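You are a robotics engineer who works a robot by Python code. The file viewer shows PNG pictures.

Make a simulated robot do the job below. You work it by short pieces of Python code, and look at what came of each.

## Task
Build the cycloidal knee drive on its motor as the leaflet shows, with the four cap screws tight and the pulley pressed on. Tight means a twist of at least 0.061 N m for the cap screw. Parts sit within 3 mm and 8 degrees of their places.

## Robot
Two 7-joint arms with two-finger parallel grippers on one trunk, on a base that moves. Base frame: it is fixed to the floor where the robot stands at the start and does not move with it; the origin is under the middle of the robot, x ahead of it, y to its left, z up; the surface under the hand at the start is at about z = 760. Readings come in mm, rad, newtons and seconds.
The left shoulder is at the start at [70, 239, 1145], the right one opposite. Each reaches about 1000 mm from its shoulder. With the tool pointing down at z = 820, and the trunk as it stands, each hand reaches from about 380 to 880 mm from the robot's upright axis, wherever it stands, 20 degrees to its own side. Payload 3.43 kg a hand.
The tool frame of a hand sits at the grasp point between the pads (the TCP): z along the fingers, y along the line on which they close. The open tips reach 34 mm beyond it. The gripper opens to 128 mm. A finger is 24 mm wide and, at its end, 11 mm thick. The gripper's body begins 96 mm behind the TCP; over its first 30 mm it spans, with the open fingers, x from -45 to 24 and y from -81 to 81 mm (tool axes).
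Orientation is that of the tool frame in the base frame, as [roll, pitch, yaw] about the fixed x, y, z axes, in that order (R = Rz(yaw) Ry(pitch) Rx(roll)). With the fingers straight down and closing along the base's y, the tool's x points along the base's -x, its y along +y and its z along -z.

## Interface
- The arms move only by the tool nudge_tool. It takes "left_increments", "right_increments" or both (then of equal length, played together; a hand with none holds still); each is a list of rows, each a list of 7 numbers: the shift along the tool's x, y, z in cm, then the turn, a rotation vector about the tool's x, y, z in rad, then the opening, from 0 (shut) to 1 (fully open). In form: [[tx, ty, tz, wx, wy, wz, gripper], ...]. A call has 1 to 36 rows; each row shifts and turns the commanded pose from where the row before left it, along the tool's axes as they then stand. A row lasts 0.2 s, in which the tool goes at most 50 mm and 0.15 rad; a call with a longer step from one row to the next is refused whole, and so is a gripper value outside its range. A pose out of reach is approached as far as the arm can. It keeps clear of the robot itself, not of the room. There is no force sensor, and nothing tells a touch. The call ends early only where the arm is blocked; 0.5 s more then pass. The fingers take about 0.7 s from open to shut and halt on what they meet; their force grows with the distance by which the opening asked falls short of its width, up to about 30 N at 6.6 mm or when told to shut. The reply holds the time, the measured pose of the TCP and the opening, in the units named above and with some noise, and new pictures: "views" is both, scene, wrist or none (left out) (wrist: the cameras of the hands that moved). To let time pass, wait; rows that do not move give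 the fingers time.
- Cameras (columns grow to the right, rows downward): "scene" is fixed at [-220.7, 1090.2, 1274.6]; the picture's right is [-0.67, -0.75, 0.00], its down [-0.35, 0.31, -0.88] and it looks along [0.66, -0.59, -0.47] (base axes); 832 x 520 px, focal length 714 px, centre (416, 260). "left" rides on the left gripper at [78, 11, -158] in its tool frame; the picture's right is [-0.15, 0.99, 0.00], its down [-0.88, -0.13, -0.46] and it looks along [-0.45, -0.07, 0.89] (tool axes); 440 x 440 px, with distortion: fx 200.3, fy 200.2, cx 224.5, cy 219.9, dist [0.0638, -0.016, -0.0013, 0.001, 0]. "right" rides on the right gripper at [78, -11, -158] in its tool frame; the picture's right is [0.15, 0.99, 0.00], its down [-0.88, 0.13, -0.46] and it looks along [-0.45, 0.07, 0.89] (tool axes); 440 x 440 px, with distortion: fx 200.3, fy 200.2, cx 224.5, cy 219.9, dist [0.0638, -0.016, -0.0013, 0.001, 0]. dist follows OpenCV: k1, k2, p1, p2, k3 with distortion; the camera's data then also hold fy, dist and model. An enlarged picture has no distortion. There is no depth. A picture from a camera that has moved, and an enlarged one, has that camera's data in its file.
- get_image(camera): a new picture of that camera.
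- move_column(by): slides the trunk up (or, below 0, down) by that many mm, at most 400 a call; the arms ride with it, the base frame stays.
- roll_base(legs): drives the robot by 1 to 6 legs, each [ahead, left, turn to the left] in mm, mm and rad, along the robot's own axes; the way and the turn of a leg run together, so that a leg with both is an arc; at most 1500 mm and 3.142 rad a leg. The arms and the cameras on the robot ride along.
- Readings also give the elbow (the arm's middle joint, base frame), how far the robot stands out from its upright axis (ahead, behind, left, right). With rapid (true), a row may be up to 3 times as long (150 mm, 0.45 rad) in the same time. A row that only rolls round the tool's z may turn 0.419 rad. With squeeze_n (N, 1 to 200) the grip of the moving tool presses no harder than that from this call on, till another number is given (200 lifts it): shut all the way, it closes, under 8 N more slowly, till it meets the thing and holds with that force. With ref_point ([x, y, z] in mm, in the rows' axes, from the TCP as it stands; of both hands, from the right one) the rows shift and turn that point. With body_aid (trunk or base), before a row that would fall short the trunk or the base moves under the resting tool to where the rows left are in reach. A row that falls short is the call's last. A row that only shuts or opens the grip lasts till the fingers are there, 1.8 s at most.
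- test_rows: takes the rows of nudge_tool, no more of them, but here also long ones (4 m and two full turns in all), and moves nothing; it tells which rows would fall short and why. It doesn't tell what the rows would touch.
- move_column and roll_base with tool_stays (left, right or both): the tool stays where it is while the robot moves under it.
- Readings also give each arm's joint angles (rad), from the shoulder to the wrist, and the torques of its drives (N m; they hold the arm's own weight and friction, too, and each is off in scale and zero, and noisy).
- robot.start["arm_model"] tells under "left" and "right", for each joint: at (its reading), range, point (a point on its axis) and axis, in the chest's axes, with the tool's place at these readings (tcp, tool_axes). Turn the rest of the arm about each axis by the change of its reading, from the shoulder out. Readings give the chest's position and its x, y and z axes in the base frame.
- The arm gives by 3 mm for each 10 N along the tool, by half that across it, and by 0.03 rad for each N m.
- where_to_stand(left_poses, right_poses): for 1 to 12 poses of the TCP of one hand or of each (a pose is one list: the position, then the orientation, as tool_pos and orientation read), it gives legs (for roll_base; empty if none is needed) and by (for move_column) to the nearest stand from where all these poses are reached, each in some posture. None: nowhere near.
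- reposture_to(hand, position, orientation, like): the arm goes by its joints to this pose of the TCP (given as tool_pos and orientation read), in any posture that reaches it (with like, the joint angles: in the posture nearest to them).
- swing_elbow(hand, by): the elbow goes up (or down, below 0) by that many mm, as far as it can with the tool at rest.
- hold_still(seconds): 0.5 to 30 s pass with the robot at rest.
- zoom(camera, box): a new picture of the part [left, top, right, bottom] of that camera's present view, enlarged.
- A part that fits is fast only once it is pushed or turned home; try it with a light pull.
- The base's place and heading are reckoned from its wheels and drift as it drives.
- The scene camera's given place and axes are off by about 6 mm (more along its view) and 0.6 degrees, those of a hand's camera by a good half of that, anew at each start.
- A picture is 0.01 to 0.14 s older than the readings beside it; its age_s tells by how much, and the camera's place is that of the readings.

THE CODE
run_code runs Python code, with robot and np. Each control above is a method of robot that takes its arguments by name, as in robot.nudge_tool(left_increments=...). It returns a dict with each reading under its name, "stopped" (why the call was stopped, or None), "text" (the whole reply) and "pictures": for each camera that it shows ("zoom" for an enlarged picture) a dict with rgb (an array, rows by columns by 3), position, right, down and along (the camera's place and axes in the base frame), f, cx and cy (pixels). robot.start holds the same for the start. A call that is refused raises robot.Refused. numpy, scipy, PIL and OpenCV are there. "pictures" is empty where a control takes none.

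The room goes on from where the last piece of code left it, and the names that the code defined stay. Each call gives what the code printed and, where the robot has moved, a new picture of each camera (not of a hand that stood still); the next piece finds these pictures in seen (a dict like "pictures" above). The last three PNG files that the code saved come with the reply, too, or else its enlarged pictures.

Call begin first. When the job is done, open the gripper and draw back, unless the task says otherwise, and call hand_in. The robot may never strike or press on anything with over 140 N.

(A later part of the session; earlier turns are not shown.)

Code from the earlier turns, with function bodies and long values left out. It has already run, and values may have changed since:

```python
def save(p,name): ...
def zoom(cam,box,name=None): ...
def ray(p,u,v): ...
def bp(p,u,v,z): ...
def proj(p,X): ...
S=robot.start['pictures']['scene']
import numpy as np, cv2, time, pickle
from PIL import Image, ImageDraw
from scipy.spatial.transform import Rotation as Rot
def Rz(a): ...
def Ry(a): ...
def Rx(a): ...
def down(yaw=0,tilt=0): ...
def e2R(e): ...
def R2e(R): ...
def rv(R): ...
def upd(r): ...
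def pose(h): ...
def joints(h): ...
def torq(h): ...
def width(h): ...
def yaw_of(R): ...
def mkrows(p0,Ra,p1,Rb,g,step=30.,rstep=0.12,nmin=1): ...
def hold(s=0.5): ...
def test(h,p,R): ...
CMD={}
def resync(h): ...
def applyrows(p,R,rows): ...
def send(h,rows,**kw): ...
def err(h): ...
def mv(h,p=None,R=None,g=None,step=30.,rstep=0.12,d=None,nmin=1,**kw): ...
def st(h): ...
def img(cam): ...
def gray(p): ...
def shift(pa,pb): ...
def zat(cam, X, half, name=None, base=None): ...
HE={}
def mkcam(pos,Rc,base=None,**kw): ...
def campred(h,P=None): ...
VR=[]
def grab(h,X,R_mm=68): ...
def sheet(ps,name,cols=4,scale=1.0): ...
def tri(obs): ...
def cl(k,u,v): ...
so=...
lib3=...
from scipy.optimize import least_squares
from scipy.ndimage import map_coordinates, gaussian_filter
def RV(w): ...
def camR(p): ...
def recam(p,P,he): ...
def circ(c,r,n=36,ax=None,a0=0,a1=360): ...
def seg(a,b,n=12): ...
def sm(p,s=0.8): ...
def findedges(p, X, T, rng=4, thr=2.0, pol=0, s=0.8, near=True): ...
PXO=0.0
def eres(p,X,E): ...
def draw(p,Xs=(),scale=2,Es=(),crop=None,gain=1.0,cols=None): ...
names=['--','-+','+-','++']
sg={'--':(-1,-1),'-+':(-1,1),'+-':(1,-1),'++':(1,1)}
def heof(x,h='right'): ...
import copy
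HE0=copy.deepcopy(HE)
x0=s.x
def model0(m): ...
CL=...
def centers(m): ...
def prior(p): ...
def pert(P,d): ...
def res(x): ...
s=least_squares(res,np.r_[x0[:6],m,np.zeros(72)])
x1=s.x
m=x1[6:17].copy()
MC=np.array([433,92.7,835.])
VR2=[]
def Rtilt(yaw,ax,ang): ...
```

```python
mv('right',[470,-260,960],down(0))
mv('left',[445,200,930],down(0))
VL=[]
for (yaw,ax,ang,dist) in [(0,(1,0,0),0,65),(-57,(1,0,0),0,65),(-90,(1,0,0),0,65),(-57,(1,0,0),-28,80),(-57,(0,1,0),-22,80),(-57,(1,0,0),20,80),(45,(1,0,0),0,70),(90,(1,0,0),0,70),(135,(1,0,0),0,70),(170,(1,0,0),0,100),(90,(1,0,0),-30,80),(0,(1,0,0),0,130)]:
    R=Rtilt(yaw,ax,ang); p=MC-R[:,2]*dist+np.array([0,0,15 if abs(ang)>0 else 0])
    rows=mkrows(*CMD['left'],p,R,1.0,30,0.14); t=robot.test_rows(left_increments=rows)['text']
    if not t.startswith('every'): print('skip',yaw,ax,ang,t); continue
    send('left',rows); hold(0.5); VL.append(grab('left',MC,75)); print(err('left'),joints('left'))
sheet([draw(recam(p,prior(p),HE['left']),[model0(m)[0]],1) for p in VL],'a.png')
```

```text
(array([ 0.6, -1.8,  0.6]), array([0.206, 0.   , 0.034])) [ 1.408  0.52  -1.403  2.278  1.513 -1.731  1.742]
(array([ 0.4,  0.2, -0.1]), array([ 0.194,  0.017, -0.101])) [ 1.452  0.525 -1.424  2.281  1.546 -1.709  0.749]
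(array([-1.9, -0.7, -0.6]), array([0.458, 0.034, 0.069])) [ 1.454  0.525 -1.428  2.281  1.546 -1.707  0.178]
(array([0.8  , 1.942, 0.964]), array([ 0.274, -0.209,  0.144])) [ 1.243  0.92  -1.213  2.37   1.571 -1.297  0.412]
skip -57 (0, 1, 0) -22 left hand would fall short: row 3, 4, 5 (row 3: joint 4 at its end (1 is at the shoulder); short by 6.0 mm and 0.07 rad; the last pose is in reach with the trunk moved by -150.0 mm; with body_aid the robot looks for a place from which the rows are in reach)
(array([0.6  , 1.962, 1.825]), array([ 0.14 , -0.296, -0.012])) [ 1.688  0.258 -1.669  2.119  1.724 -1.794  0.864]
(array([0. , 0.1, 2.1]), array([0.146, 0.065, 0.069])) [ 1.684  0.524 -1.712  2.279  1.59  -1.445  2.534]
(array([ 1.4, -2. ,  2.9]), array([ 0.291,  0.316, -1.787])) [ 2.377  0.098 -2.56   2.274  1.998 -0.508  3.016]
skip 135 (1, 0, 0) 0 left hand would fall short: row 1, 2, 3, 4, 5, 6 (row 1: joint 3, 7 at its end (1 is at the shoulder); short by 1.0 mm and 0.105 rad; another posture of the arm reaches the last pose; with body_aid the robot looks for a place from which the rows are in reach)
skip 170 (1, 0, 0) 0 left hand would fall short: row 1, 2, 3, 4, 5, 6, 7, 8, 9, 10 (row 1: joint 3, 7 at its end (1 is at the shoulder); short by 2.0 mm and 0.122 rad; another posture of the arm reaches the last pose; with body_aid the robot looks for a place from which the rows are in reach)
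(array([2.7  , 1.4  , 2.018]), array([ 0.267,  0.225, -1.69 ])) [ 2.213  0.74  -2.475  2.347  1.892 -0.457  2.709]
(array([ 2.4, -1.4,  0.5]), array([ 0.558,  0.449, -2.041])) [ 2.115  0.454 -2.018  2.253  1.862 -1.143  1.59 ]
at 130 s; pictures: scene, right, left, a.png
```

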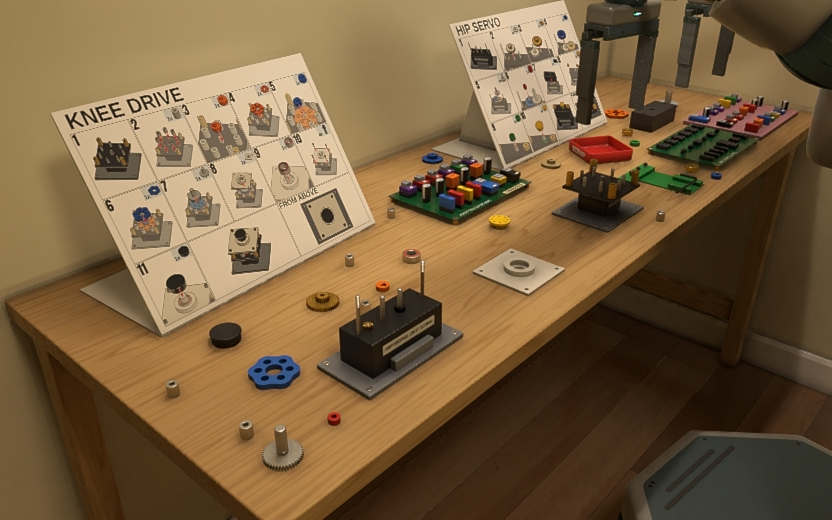

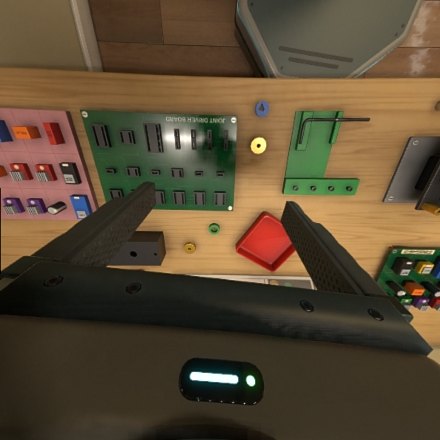

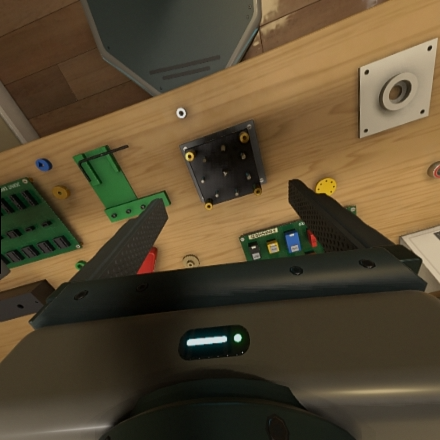

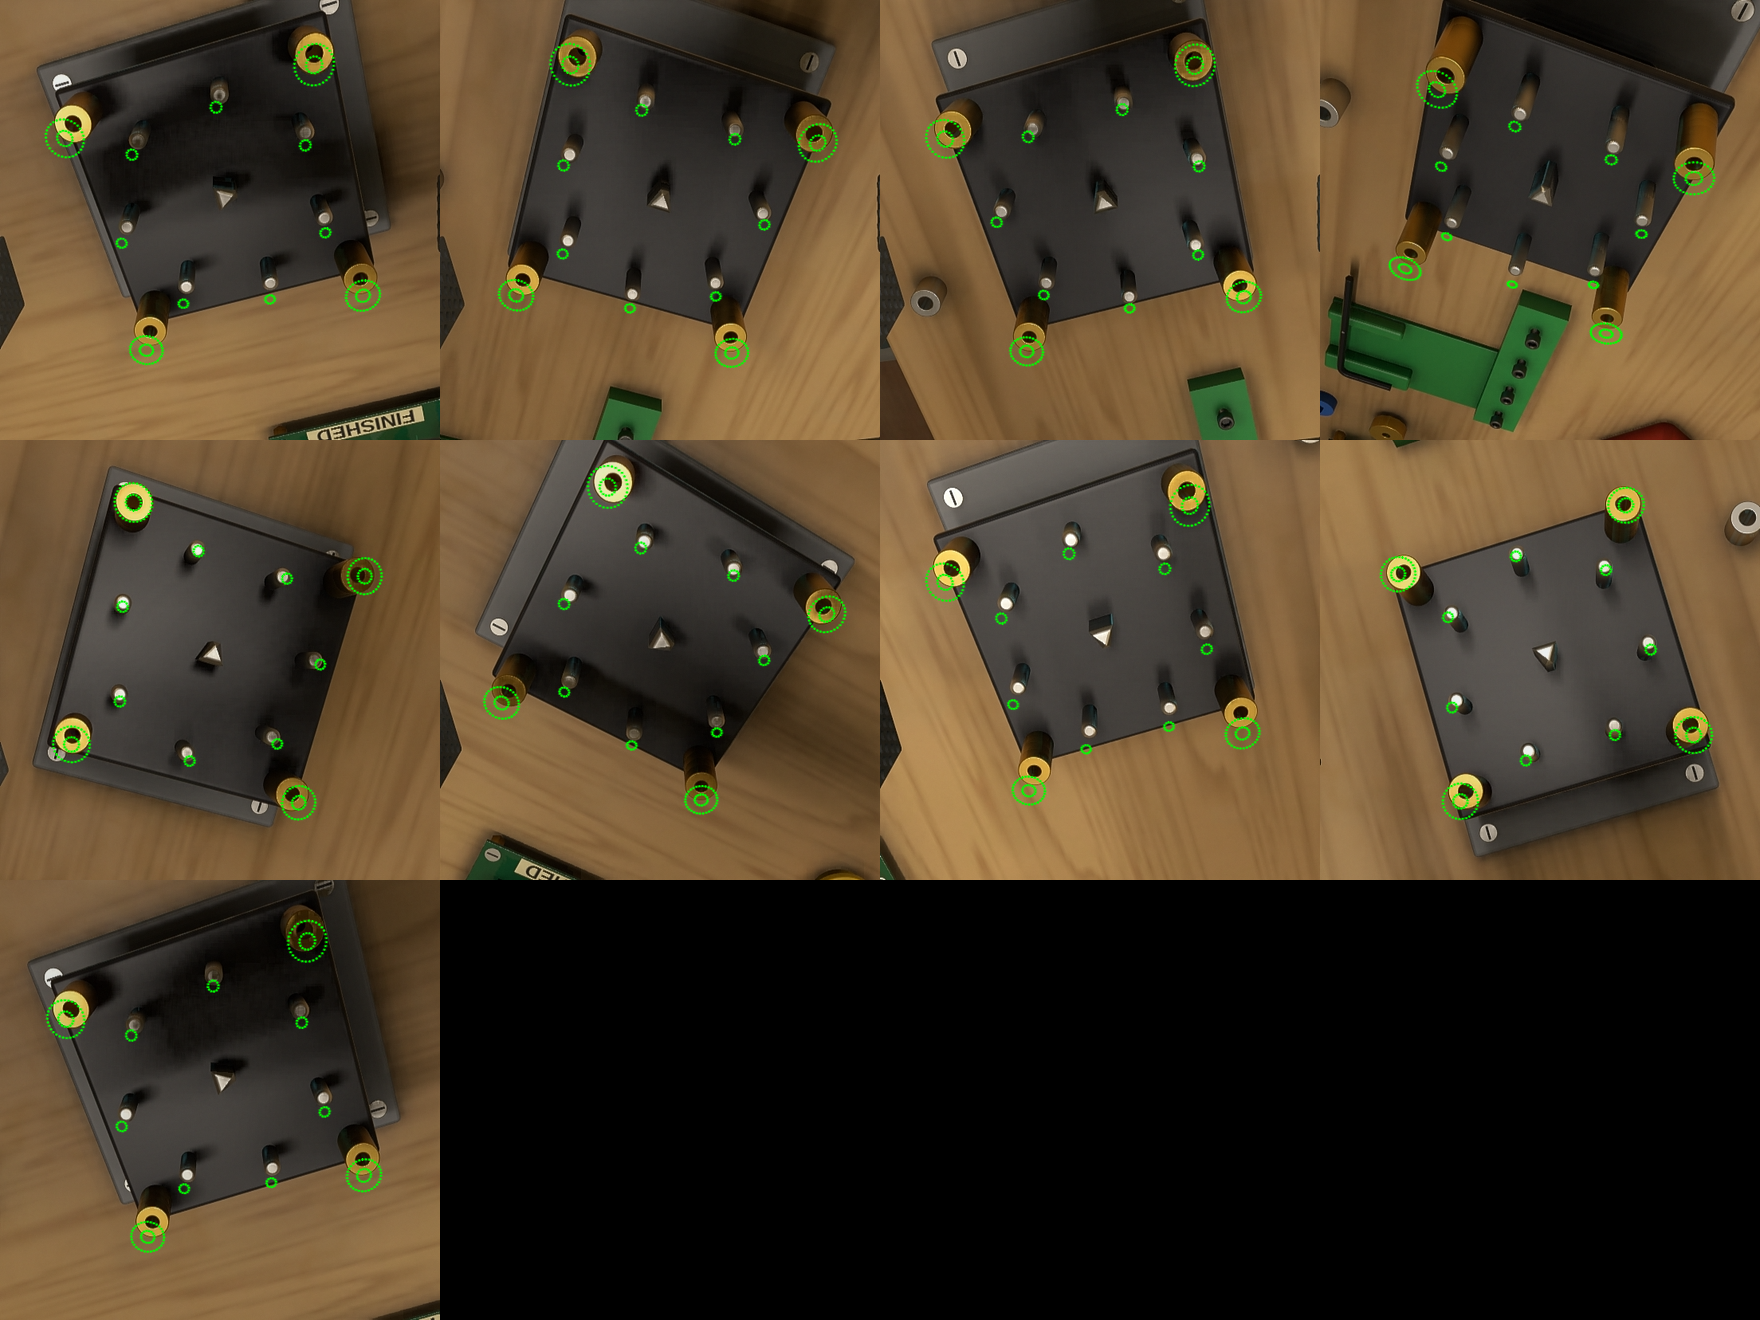

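```python
lib4=r'''
def coarse(cam,X,T,rng=30,scales=(0.97,0.985,1,1.015,1.03)):
    im=sm(cam,1.2); gy,gx=np.gradient(im,axis=(0,1))
    uv=proj(cam,X); t=proj(cam,X+T*0.05)-uv; t/=np.linalg.norm(t,axis=1)[:,None]; n=np.stack([-t[:,1],t[:,0]],1)
    H,W=im.shape[:2]; d=np.arange(-rng,rng+1); best=(-1,)
    c=uv.mean(0)
    for s in scales:
        q=c+(uv-c)*s; sc=np.zeros((len(d),len(d)))
        for (u,v),nn in zip(np.round(q).astype(int),n):
            uu=u+d; vv=v+d; ku=(uu>=0)&(uu<W); kv=(vv>=0)&(vv<H)
            if not ku.any() or not kv.any(): continue
            ix=np.ix_(vv[kv],uu[ku]); g=gx[ix]*nn[0]+gy[ix]*nn[1]
            sc[np.ix_(kv,ku)]+=np.sqrt(np.sqrt((g**2).mean(-1)))
        j=np.unravel_index(sc.argmax(),sc.shape)
        if sc[j]>best[0]: best=(sc[j],q+[d[j[1]],d[j[0]]])
    return best[1]
def locate(p,P,he,X,T,pol=0,sig=(1.5,1.5,1.5,0.15,0.15,0.15),rng=25,steps=(4,3,2),thr=2.0):
    sig=np.array(sig,float); d=np.zeros(6)
    if rng:
        q=coarse(recam(p,P,he),X,T,rng)
        d=least_squares(lambda d: np.r_[(proj(recam(p,pert(P,d),he),X[::4])-q[::4]).ravel()/2,d/sig],d).x
    for r in steps:
        E=findedges(recam(p,pert(P,d),he),X,T,r,thr,pol)
        def f(d):
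            e=eres(recam(p,pert(P,d),he),X,E)/0.5
            return np.r_[np.sign(e)*np.sqrt(np.log1p(e**2))*0.7,d/sig]
        d=least_squares(f,d).x
    e=eres(recam(p,pert(P,d),he),X,E)
    return d,E,(int(E['ok'].sum()),round(float(np.median(np.abs(e))),2),round(float(np.mean(np.abs(e)<1)),2))
'''
open('lib4.py','w').write(lib4); exec(lib4)
for p in VL[-4:]: p['cmd']=p['meas']
ALL=VR+VR2+VL
X,T,pol=model0(m)
for p in ALL:
    p['d'],p['E'],q=locate(p,prior(p),HE[p['cam']],X,T,0,sig=(4,4,4,.5,.5,.5)); print(p['cam'],p['d'],q)
```

```text
right [ 0.339 -1.202 -0.068  0.594  0.606  0.016] (266, 0.58, 0.74)
right [ 1.103 -0.269 -0.559  0.532  0.501  0.009] (248, 0.57, 0.7)
right [ 0.648 -1.236 -0.244  0.303  0.425 -0.118] (269, 0.51, 0.73)
right [ 1.303 -0.634  0.38   0.667  0.34   0.028] (215, 0.55, 0.76)
right [ 0.081 -0.801  0.198  0.51   0.086 -0.008] (274, 0.55, 0.73)
right [-0.07   0.202  0.44   0.444 -0.123  0.041] (275, 0.44, 0.72)
right [ 0.191 -0.007  0.419  0.571 -0.553 -0.051] (214, 0.49, 0.73)
right [-1.11   0.271  0.002 -0.017 -0.437 -0.021] (261, 0.43, 0.78)
right [-0.355 -0.845  0.369  0.516 -0.137  0.074] (245, 0.45, 0.77)
right [-0.756  0.545  0.886 -0.391  0.226 -0.047] (246, 0.43, 0.76)
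right [-0.358  0.613  0.046 -0.46   0.385 -0.093] (268, 0.42, 0.82)
right [-0.26  -0.575 -0.026 -0.155  0.377  0.151] (262, 0.48, 0.79)
right [0.09  2.073 0.228 0.081 0.583 0.245] (260, 0.42, 0.83)
right [ 2.06   0.358  0.307  0.35   0.394 -0.04 ] (256, 0.33, 0.91)
right [ 0.696 -1.486  0.522  0.164  0.167 -0.16 ] (252, 0.51, 0.87)
right [ 0.733  1.988  0.143  0.389 -0.167 -0.004] (274, 0.35, 0.87)
right [ 1.922 -0.264  0.061  0.448 -0.421  0.218] (258, 0.48, 0.81)
right [-0.329 -1.09   0.866  0.733 -0.236  0.189] (258, 0.34, 0.92)
right [0.267 0.384 0.037 0.588 0.008 0.048] (276, 0.32, 0.89)
left [ 1.642 -1.207 10.225 -0.027 -0.276  0.266] (272, 0.33, 0.85)
left [-0.21  -0.997 10.687 -0.05   0.084  0.316] (273, 0.38, 0.88)
left [-0.079 -0.35  10.407  0.185  0.295  0.433] (275, 0.33, 0.88)
left [-0.267  1.222  9.1    0.082  0.086  0.397] (253, 0.39, 0.87)
left [ 0.978 -0.677  9.506 -0.516  0.143  0.424] (276, 0.41, 0.97)
left [ 1.008 -0.652  8.711  0.031  0.166  0.296] (266, 0.46, 0.86)
left [ 0.349  3.277  9.665 -0.053 -0.194  0.224] (276, 0.32, 0.86)
left [-0.368  2.754  8.434  0.032  0.014  0.355] (276, 0.34, 0.93)
left [ 0.335 -0.513 10.243 -0.145 -0.283  0.404] (274, 0.42, 0.89)
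at 130 s; pictures: none, as the robot has not moved
```

```python
from scipy.sparse import lil_matrix
def rob(e): return np.sign(e)*np.sqrt(np.log1p(e**2))
def BA(views,xg,model,msig,m0,iters=2):
    nm=len(m0); ng=15+nm
    x=np.r_[xg,np.concatenate([p['d'] for p in views])]
    def cam(x,k):
        p=views[k]; h=p['cam']; he=heof(x[:6] if h=='right' else x[6:12],h)
        P=pert(prior(p),x[ng+6*k:ng+6*k+6])
        if h=='left': P=[P[0]+x[12:15],P[1]]
        return recam(p,P,he)
    def res(x):
        X,T,pol=model(x[15:ng]); out=[x[:3]/5,x[3:6]/0.7,x[6:9]/5,x[9:12]/0.7,x[12:15]/1.0,(x[15:ng]-m0)/msig]
        for k,p in enumerate(views):
            out.append(rob(eres(cam(x,k),X,p['E'])/0.5)*0.6); out.append(x[ng+6*k:ng+6*k+6]/np.array([0.8,0.8,0.8,0.12,0.12,0.12]))
        return np.concatenate(out)
    for it in range(iters):
        n0=15+nm; sizes=[int(p['E']['ok'].sum())+6 for p in views]
        J=lil_matrix((n0+sum(sizes),len(x)),dtype=int); J[:,:ng]=1; o=n0
        for k,sz in enumerate(sizes): J[o:o+sz,ng+6*k:ng+6*k+6]=1; o+=sz
        from scipy.optimize._numdiff import approx_derivative, group_columns
        grp=group_columns(J)
        s=least_squares(res,x,jac=lambda x: approx_derivative(res,x,method='2-point',abs_step=1e-4,sparsity=(J,grp)).toarray(),max_nfev=30,x_scale='jac'); x=s.x
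        X,T,pol=model(x[15:ng])
        for k,p in enumerate(views):
            p['d']=x[ng+6*k:ng+6*k+6]; p['loc']=cam(x,k); p['E']=findedges(p['loc'],X,T,2,2.0)
    sd=np.sqrt(np.diag(np.linalg.inv(s.jac.T@s.jac)))[:ng]
    return x[:ng],sd
t0=time.time()
xg=np.r_[x1[:6],np.zeros(6),np.zeros(3),m]
xg,sd=BA(ALL,xg,model0,np.array([10,10,10,3,2,2,10,.5,.5,.5,1]),m.copy())
print(time.time()-t0); print(xg[:6],xg[6:12],xg[12:15]); print(xg[15:]); print(sd)
print(np.array([p['d'] for p in ALL]))
```

```text
9.640297412872314
[-1.105  3.81   3.335 -0.06  -0.033  0.502] [-0.89  -0.352 -4.601  0.168 -0.004 -0.16 ] [-0.05   0.327  0.833]
[432.995  92.771 835.463   7.293  39.947  35.942 830.562   5.88    2.628   1.96   -0.008]
[0.45  0.321 1.361 0.078 0.073 0.224 0.57  0.45  1.483 0.118 0.117 0.23  0.356 0.36  0.804 0.212 0.209 0.706 0.127 0.209 0.188 0.709 0.031 0.016
 0.012 0.017]
[[-0.133 -0.815 -0.077  0.044 -0.001 -0.026]
 [ 0.761 -0.192 -0.506  0.031 -0.011 -0.02 ]
 [ 0.306 -1.    -0.287  0.044 -0.032 -0.059]
 [ 0.922 -0.16   0.29   0.032  0.01   0.024]
 [-0.103 -0.434  0.118 -0.003  0.058 -0.001]
 [-0.239  0.448  0.229  0.014  0.038  0.023]
 [ 0.548  0.464  0.021  0.015  0.005 -0.004]
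 [-0.788  0.316 -0.074  0.017  0.039  0.009]
 [-0.299 -0.477  0.314 -0.013 -0.035  0.041]
 [-0.627  0.161  0.503  0.013 -0.023  0.016]
 [-0.589  0.341 -0.203 -0.028  0.004 -0.102]
 [-0.241 -0.547 -0.268  0.021  0.006  0.115]
 [-0.41   0.029 -0.469 -0.076 -0.002 -0.028]
 [ 0.043  0.539 -0.163  0.092 -0.043 -0.111]
 [ 0.613  0.104  0.324  0.022 -0.081 -0.024]
 [ 0.717 -0.111 -0.441 -0.016 -0.051  0.069]
 [ 0.137  0.2    0.013  0.031 -0.023 -0.004]
 [-0.169  0.791  0.311  0.115  0.058  0.073]
 [ 0.211  0.719  0.002  0.054 -0.02   0.032]
 [ 0.853 -0.888  0.476  0.017 -0.125 -0.056]
 [-0.308 -0.199  0.885  0.024  0.    -0.033]
 [ 0.255  0.467  0.38   0.06   0.075  0.08 ]
 [-0.144  0.136 -0.481  0.096  0.022  0.07 ]
 [ 0.568  0.766  0.161 -0.006 -0.025  0.072]
 [-0.309 -1.157 -0.91  -0.03   0.066 -0.072]
 [-0.067  1.891 -0.162  0.026 -0.042 -0.113]
 [-0.784 -0.498 -0.29   0.009  0.035 -0.02 ]
 [-0.097 -0.309  0.475 -0.02  -0.065  0.061]]
at 130 s; pictures: none, as the robot has not moved
```

```python
HE['right']=heof(xg[:6],'right'); HE['left']=heof(xg[6:12],'left'); m=xg[15:].copy()
def ov(p,Xs,c,half=50,scale=4,Es=(),gain=1.3):
    u,v=proj(p,c)[0]; u=min(max(u,half),p['rgb'].shape[1]-half); v=min(max(v,half),p['rgb'].shape[0]-half)
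    return draw(p,Xs,scale,Es,[int(u)-half,int(v)-half,int(u)+half,int(v)+half],gain)
C=centers(m); X,T,pol=model0(m)
sheet([ov(p['loc'],[X],c,40,5) for p in (VR[0],VR2[1],VL[3]) for c in (C[0],C[4+5],C[4+2],[433,92.8,828])],'a.png')
sheet([draw(p['loc'],[],2,gain=1.5) for p in (VR2[0],VL[3])],'b.png')
PS=zat('scene',[433,92.8,815],43,'c.png')
```

```text
at 130 s; pictures: a.png, b.png, c.png
```

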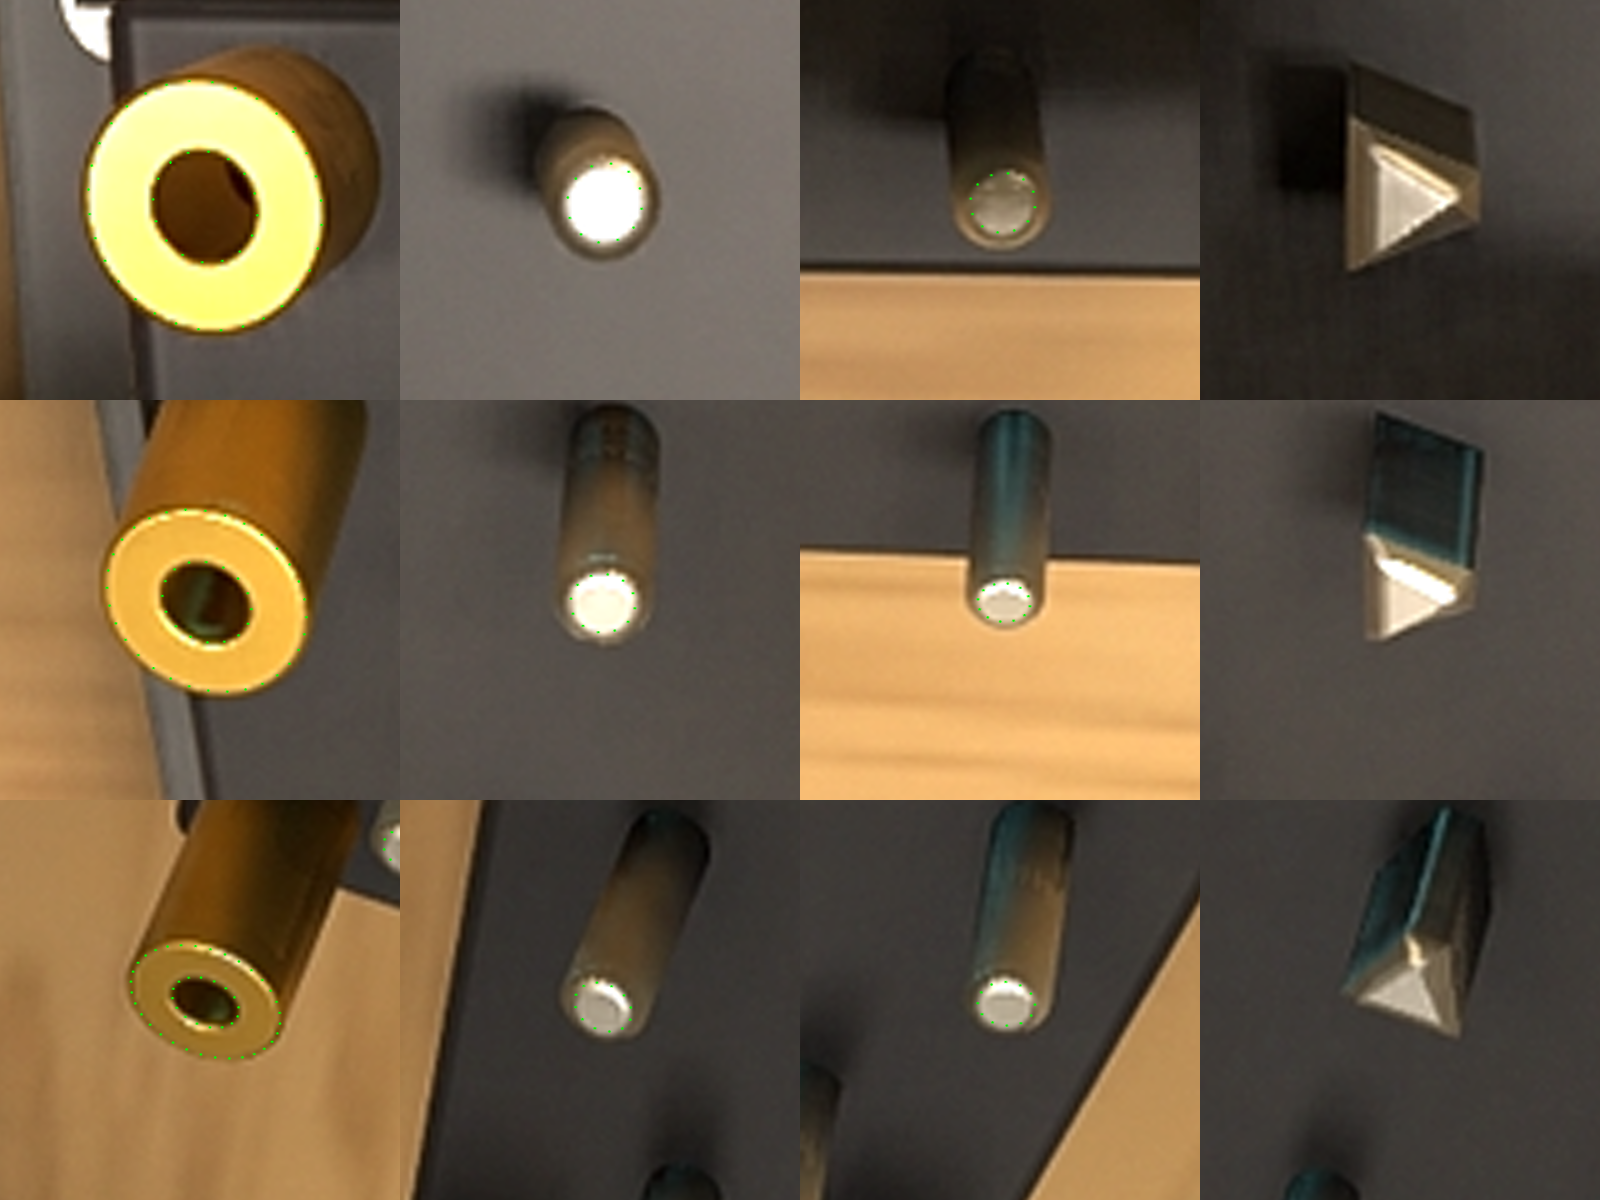

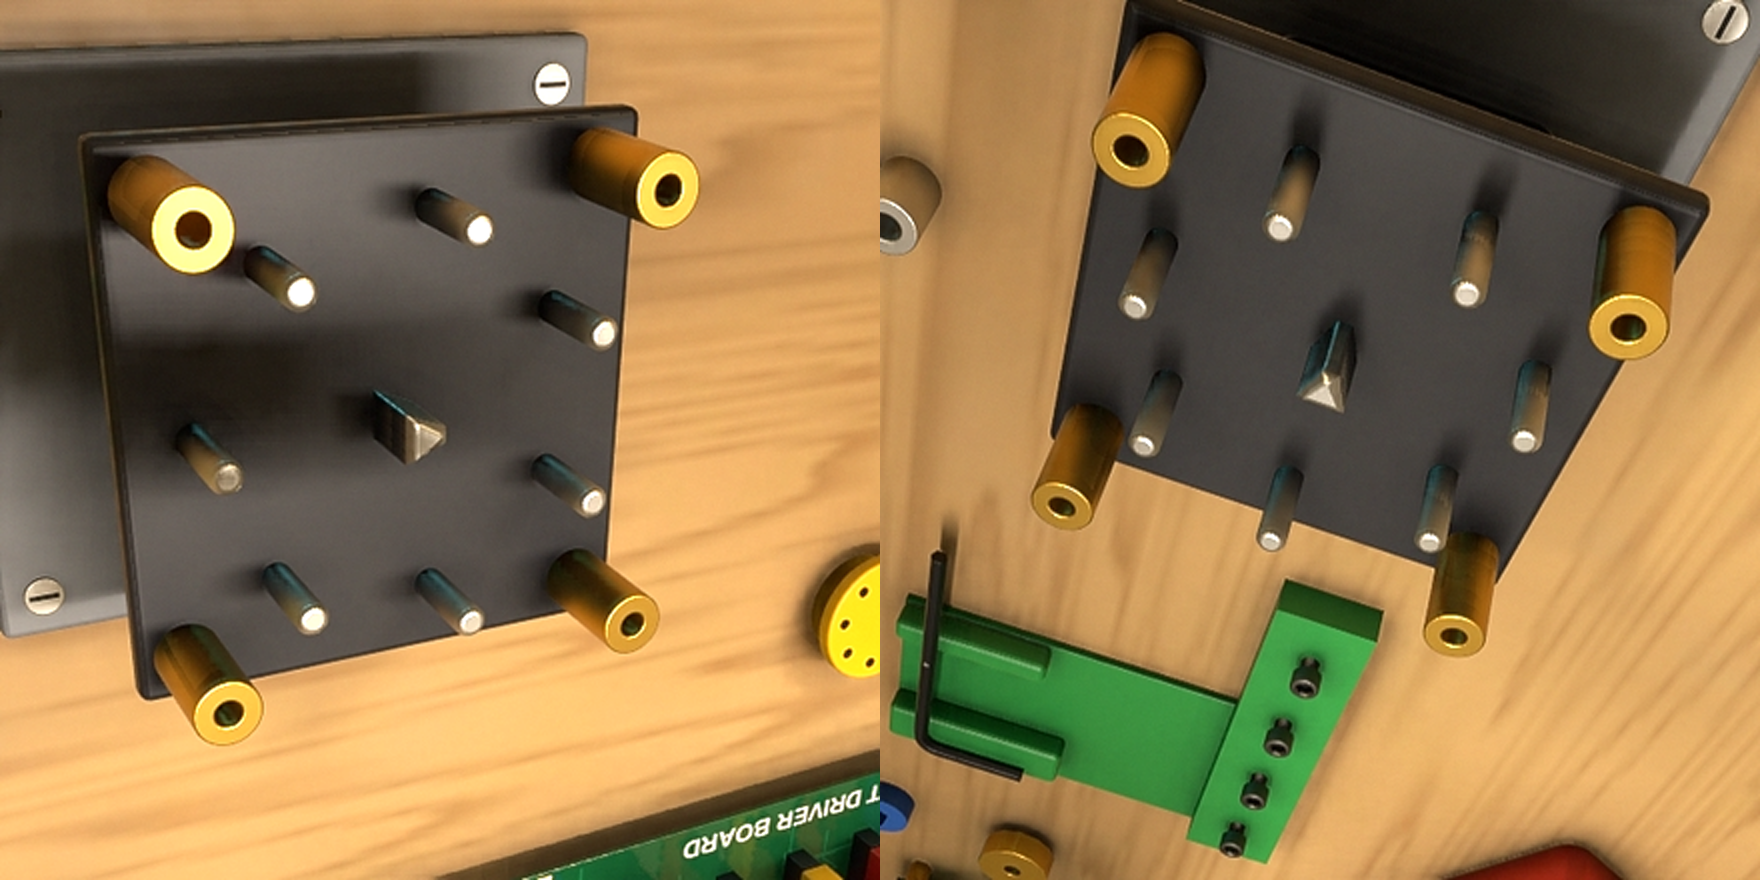

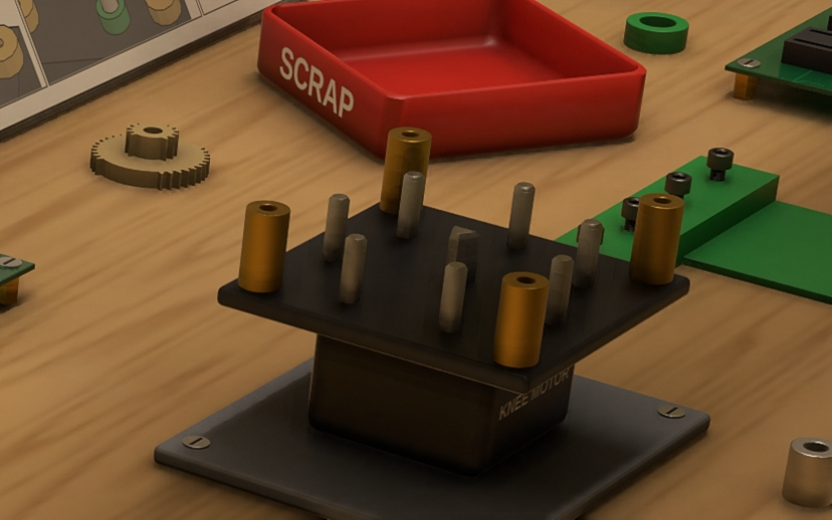

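```python
TH=m[3]; MO=np.array([m[0],m[1],0.]); ZS=m[2]
def MW(x,y,z): return MO+Rz(TH)@np.array([x,y,z],float)
def WM(X): return (np.array(X,float)-MO)@Rz(TH)
print('screw',[WM(tri(o)[0]) for o in ([(VR2[0]['loc'],552/2-.25,84/2-.25),(VL[3]['loc'],(1726-880)/2-.25,21/2-.25),(VR[0]['loc'],404,28)],[(VR2[0]['loc'],43/2-.25,596/2-.25),(VR2[3]['loc'],1636-1320,389)])])
# scene camera
C=centers(m)
obs=[(C[3],(267,207)),(C[2],(408,133)),(C[0],(659,199)),(C[1],(524,279))]
SP=[S['position'].copy(),camR(S)]; I3=[np.zeros(3),np.eye(3)]
d=least_squares(lambda d: np.r_[np.concatenate([proj(recam(PS,pert(SP,d),I3),X)[0]-q for X,q in obs])/0.7,d/np.array([6,6,6,.6,.6,.6])],np.zeros(6)); print(d.x,d.fun)
SP1=pert(SP,d.x)
def cyl(p,c,r,z0,z1,n=8):
    o=np.array(p['position']); v=np.array([c[0]-o[0],c[1]-o[1]]); L=np.linalg.norm(v); v/=L; w=np.array([-v[1],v[0]]); s=r/L; Xs=[];Ts=[]
    for sgn in (1,-1):
        q=np.array(c[:2])+r*(sgn*w*np.sqrt(max(1-s*s,0))-v*min(s,1)); X,T=seg([*q,z0],[*q,z1],n); Xs.append(X);Ts.append(T)
    return np.vstack(Xs),np.vstack(Ts)
def arc(p,c,r,near=True,n=16,half=80):
    o=np.array(p['position']); a=np.degrees(np.arctan2(o[1]-c[1],o[0]-c[0]))+(0 if near else 180)
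    return circ(c,r,n,None,a-half,a+half)
def tri3(c,r,a,z,n=8):
    V=[np.array([c[0]+r*np.cos(np.radians(a+120*k)),c[1]+r*np.sin(np.radians(a+120*k)),z]) for k in range(3)]
    s=[seg(V[k],V[(k+1)%3],n) for k in range(3)]; return np.vstack([x[0] for x in s]),np.vstack([x[1] for x in s])
def show(p,zt,hs):
    Xs=[model0(m)[0],np.vstack([arc(p,[c[0],c[1],zt],6 if k<4 else 3)[0] for k,c in enumerate(C)]),np.vstack([cyl(p,c,6 if k<4 else 3,zt,c[2])[0] for k,c in enumerate(C)]),
        np.vstack([tri3(MO,6,TH+90,zt)[0],tri3(MO,6,TH+90,zt+hs)[0]])]
    return Xs
ps=recam(PS,SP1,I3)
Image.fromarray(draw(ps,show(ps,ZS-25,15),3,crop=[200,100,720,420],gain=1.8)).save('a.png')
sheet([draw(p['loc'],show(p['loc'],ZS-25,15),2,gain=1.5) for p in (VR2[1],VL[3])],'b.png')
```

```text
screw [array([-17.341,  57.911, 777.615]), array([ 46.151, -56.013, 766.222])]
[ 2.24  -0.99   5.205  0.044  0.276  0.532] [-0.019 -0.031 -0.233  0.377  0.209  0.108  0.029 -0.45   0.373 -0.165  0.867  0.073  0.46   0.886]
at 130 s; pictures: a.png, b.png
```

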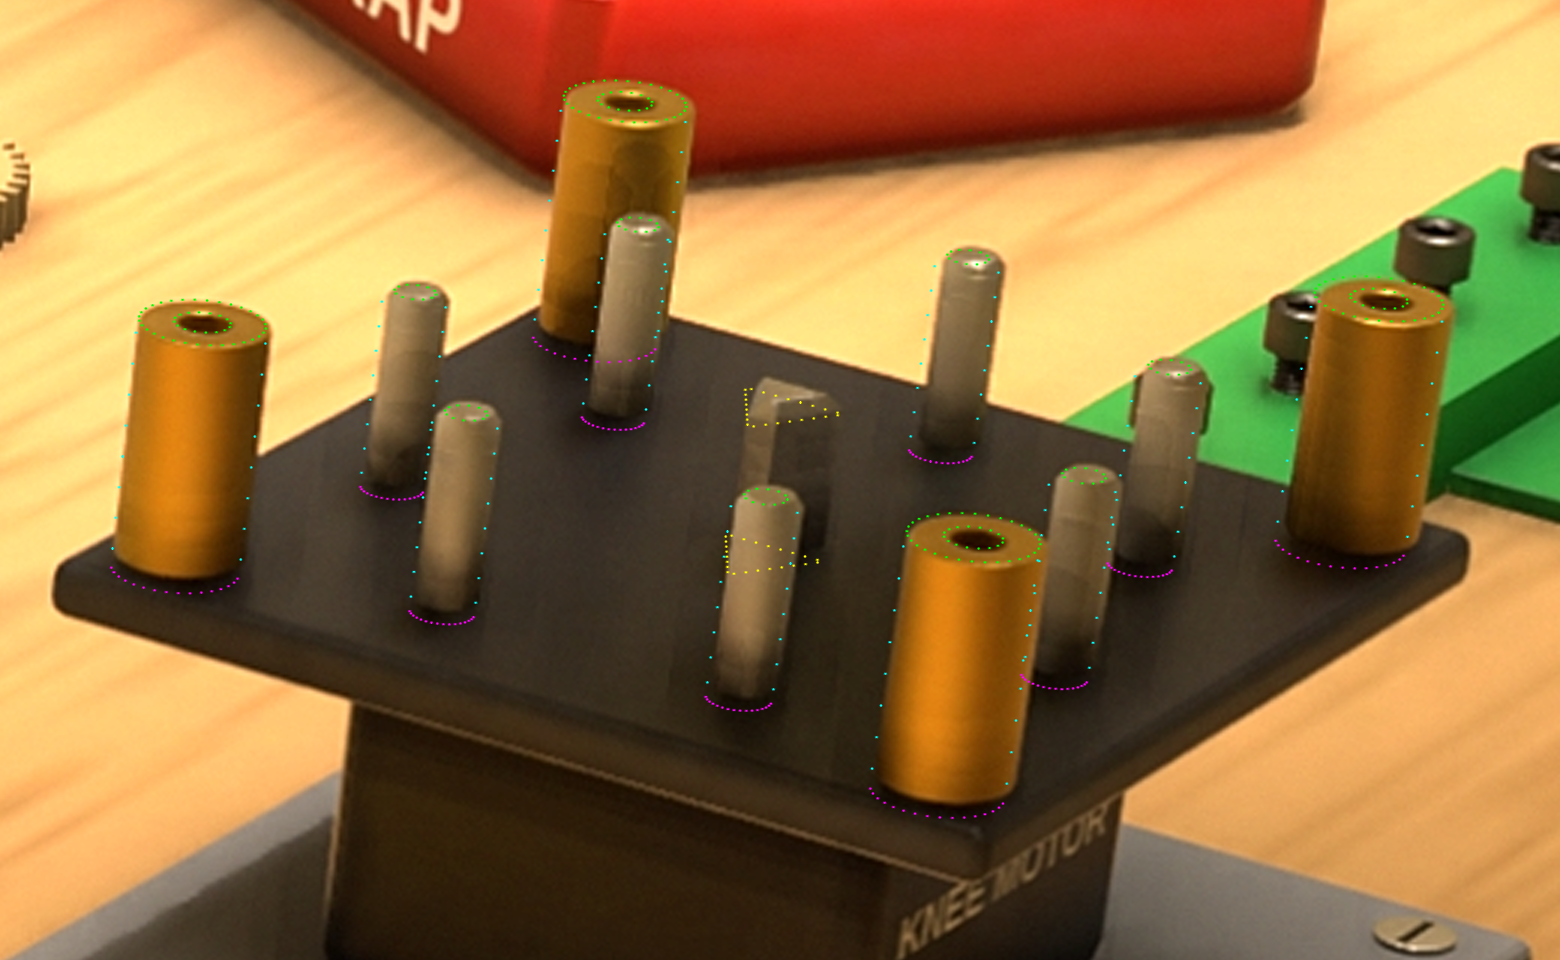

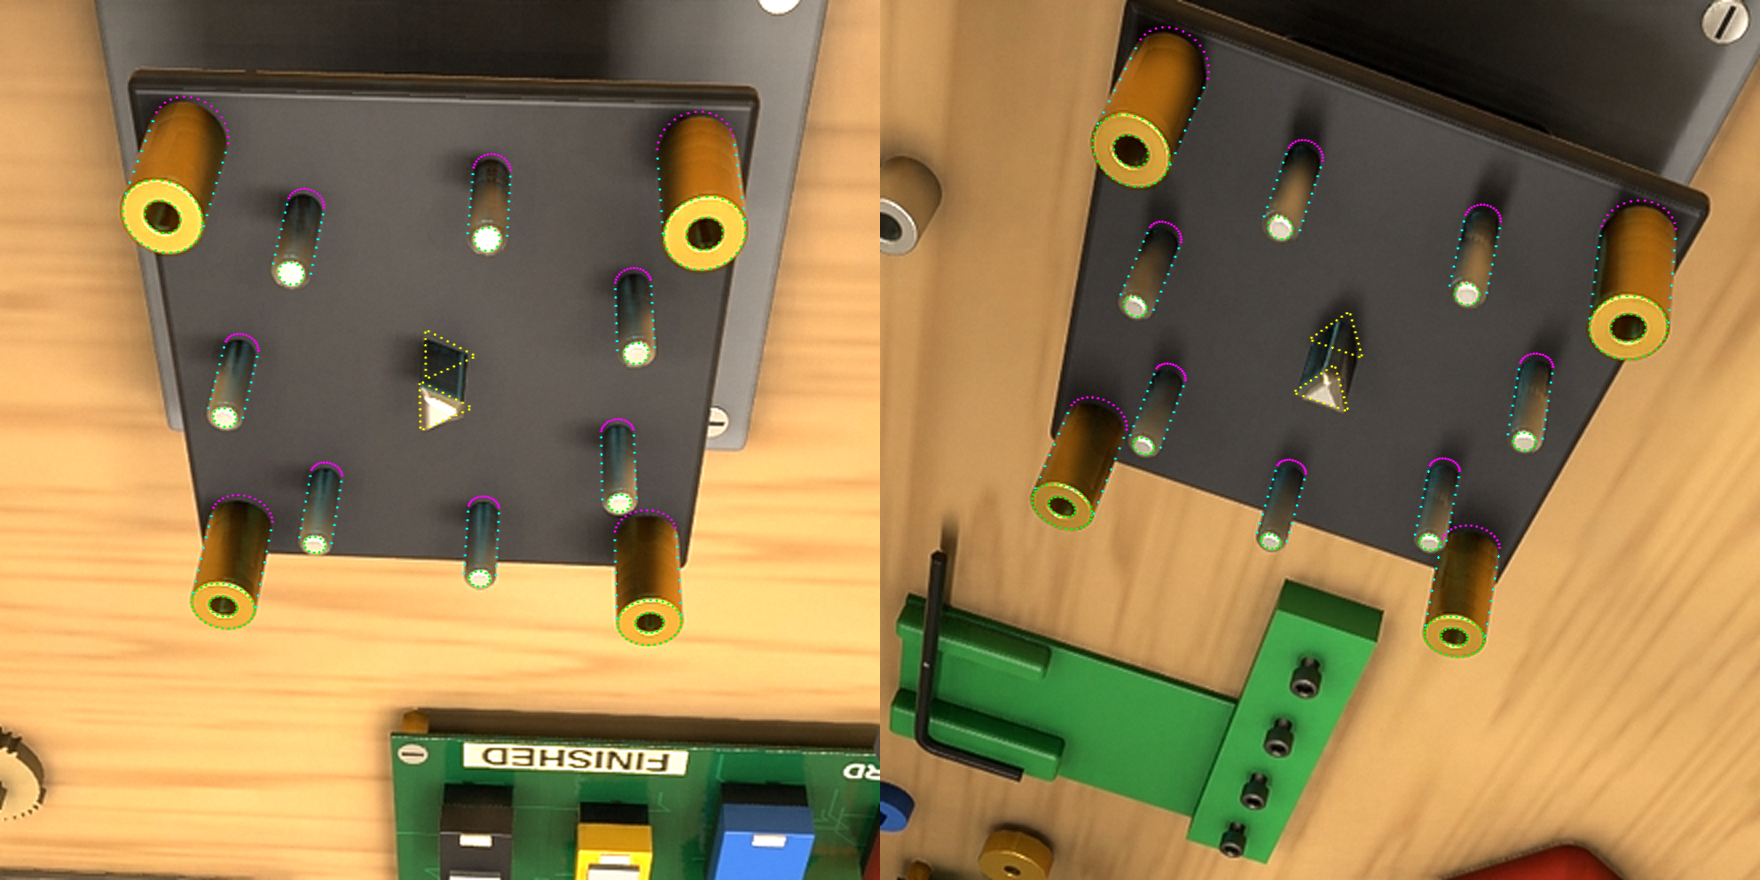

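```python
ZT=ZS-23.5; C=centers(m); PINS=C[4:].copy(); SO=C[:4].copy()
def cat(L): return np.vstack([x[0] for x in L]),np.vstack([x[1] for x in L])
def scenemodel(p):
    L=[]
    for c in SO: L+=[cyl(p,c,6,ZT+2,ZS-1,8),circ(c,2.63,12),arc(p,c,5.9,False,10,70)]
    for c in PINS: L+=[cyl(p,c,3,ZT+6,c[2]-2,6)]
    return cat(L)
X,T=scenemodel(ps)
d,E,q=locate(PS,SP1,I3,X,T,sig=(3,3,3,.2,.2,.2),rng=0,steps=(3,2,2)); print(d,q); SP2=pert(SP1,d)
def scn(X,half=43,name=None):
    return recam(zat('scene',X,half,name,base=recam(S,SP2,I3)),SP2,I3)
# fix the tracked command of the left hand from several readings
def recmd(h,n=6):
    es=[]
    for i in range(n):
        mv(h,d=[0,0,4 if i%2==0 else -4]); es.append(np.r_[err(h)])
    e=np.mean(es,0); CMD[h]=pert(CMD[h],e); print('recmd',e)
recmd('left')
mv('left',[500,93,890],down(0)); hold(0.5)
PSH=zat('left',[433,92.8,825],34); PM=grab('left',MC,75)
X,T,pol=model0(m); d,E,q=locate(PM,prior(PM),HE['left'],X,T); print(d,q); PSH=recam(PSH,pert(prior(PM),d),HE['left'])
def topview(p,c,half,ppm=20,yaw=0,gain=1.0):
    # rectified view of the plane z=c[2]; up = +x (turned by yaw), left = +y
    n=int(2*half*ppm); g=(np.arange(n)+0.5-n/2)/ppm
    A,B=np.meshgrid(g,g); Xw=np.array(c,float)+np.stack([-B,-A,0*A],-1).reshape(-1,3)@Rz(yaw).T
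    uv=proj(p,Xw).reshape(n,n,2).astype(np.float32)
    im=cv2.remap(np.asarray(p['rgb']).astype(np.uint8),uv[...,0],uv[...,1],cv2.INTER_CUBIC)
    return np.clip(im.astype(np.float32)*gain,0,255).astype(np.uint8)
def grid(im,ppm,step=1,major=5):
    im=im.copy(); n=im.shape[0]; K=int(n/2/ppm/step)
    for i in range(-K,K+1):
        for j in range(-K,K+1):
            big=(i%major==0 and j%major==0)
            cv2.circle(im,(int((n/2+i*step*ppm-.5)*16),int((n/2+j*step*ppm-.5)*16)),30 if big else 12,(255,0,0) if (i==0 and j==0) else (0,255,0),-1,cv2.LINE_AA,4)
    return im
print(PSH['position'])
sheet([topview(PSH,[433,92.77,826],9,45,TH,1.5),grid(topview(PSH,[433,92.77,826],9,45,TH,1.5),45)],'a.png')
```

```text
[ 1.36  -5.069 -2.182 -0.024  0.002  0.11 ] (236, 0.32, 0.86)
recmd [ 1.25  -1.183  2.033  0.461  0.384 -1.974]
[ 0.491  0.926  0.314 -0.062  0.034  0.051] (274, 0.17, 0.99)
[ 422.963  106.256 1052.95 ]
at 135 s; pictures: scene, left, a.png
```

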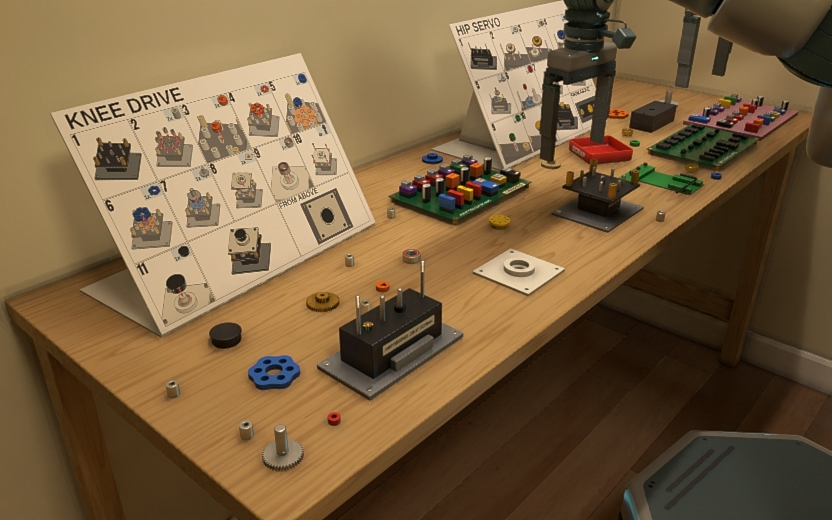

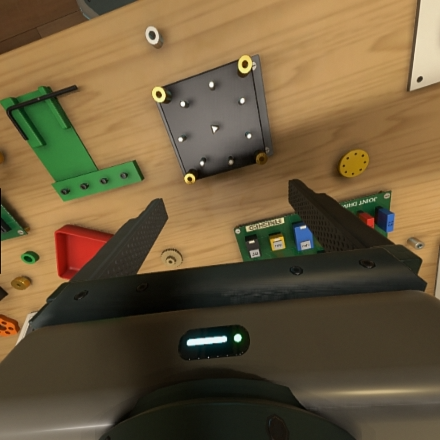

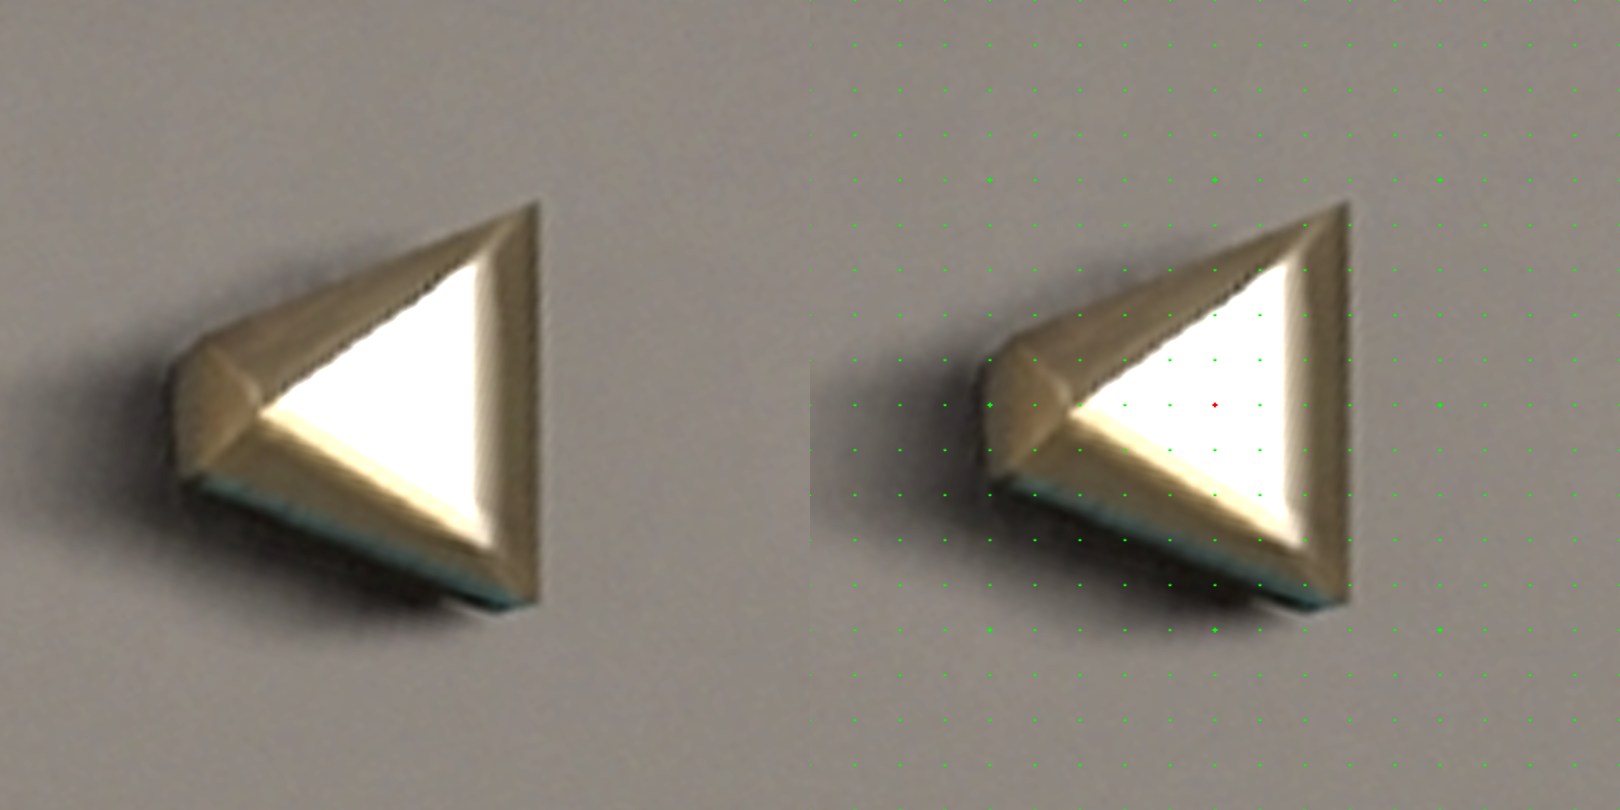

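```python
S2=recam(S,SP2,I3)
def bpplane(p,u,v,X0,n):
    o,d=ray(p,u,v); return o+d*((np.array(X0)-o)@n)/(d@n)
ZTAB=761
for n,(u,v) in dict(LA=(162,335),LB=(375,225),Lback=(81,289),L2A=(507,168),L2B=(607,122),L2back=(433,148)).items(): print(n,bp(S2,u,v,ZTAB))
LA=bp(S2,162,335,ZTAB); LB=bp(S2,375,225,ZTAB); n=(LA-LB)/np.linalg.norm(LA-LB)
print('top',bpplane(S2,52,112,LA,n),bpplane(S2,303,53,LB,n))
PP={}
for n,(u,v,z) in dict(cover=(519,271,765),r1=(172,383,776),r2=(246,424,776),r3=(349,256,776),r4=(391,210,776),r5=(660,213,776),r6=(365,302,776),brg=(411,253,770),ocam=(383,285,768),bdisc=(274,370,768),pulley=(226,330,772),bcam=(716,174,768)).items():
    PP[n]=bp(S2,u,v,z); print(n,PP[n])
L0=robot.start['pictures']['left']
print('post',tri([(S2,422,260),(L0,346,53)]),tri([(S2,358,296),(L0,437,33)]))
def look(h,X,half_mm,name=None):
    q=grab(h,X,half_mm); q=recam(q,prior(q),HE[h])
    if name: save(q,name)
    return q
mv('left',[440,345,900],down(0)); hold(0.5)
Pcov=look('left',PP['cover'],75,'a.png')
mv('left',[545,450,900],down(0)); hold(0.5)
Pb=[look('left',PP[k],30) for k in ('brg','ocam','r6','r4')]
sheet(Pb,'b.png')
```

```text
LA [565.32  829.454 761.   ]
LB [644.464 421.961 761.   ]
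Lback [750.446 867.627 761.   ]
L2A [680.748  56.188 761.   ]
L2B [ 732.581 -351.959  761.   ]
L2back [866.277  88.455 761.   ]
top [ 713.788  858.29  1023.541] [ 786.653  449.577 1025.36 ]
cover [375.346 363.829 765.   ]
r1 [444.189 868.402 776.   ]
r2 [329.322 839.703 776.   ]
r3 [560.016 537.444 776.   ]
r4 [648.376 383.767 776.   ]
r5 [341.697  46.373 776.   ]
r6 [440.163 599.273 776.   ]
brg [515.363 453.373 770.   ]
ocam [470.374 544.387 768.   ]
bdisc [399.875 764.414 768.   ]
pulley [506.599 769.178 772.   ]
bcam [ 381.04 -214.94  768.  ]
post (array([357.552, 556.856, 855.216]), [11.28, 11.28]) (array([350.119, 671.54 , 853.535]), [3.36, 3.36])
at 141 s; pictures: scene, left, a.png, b.png
```

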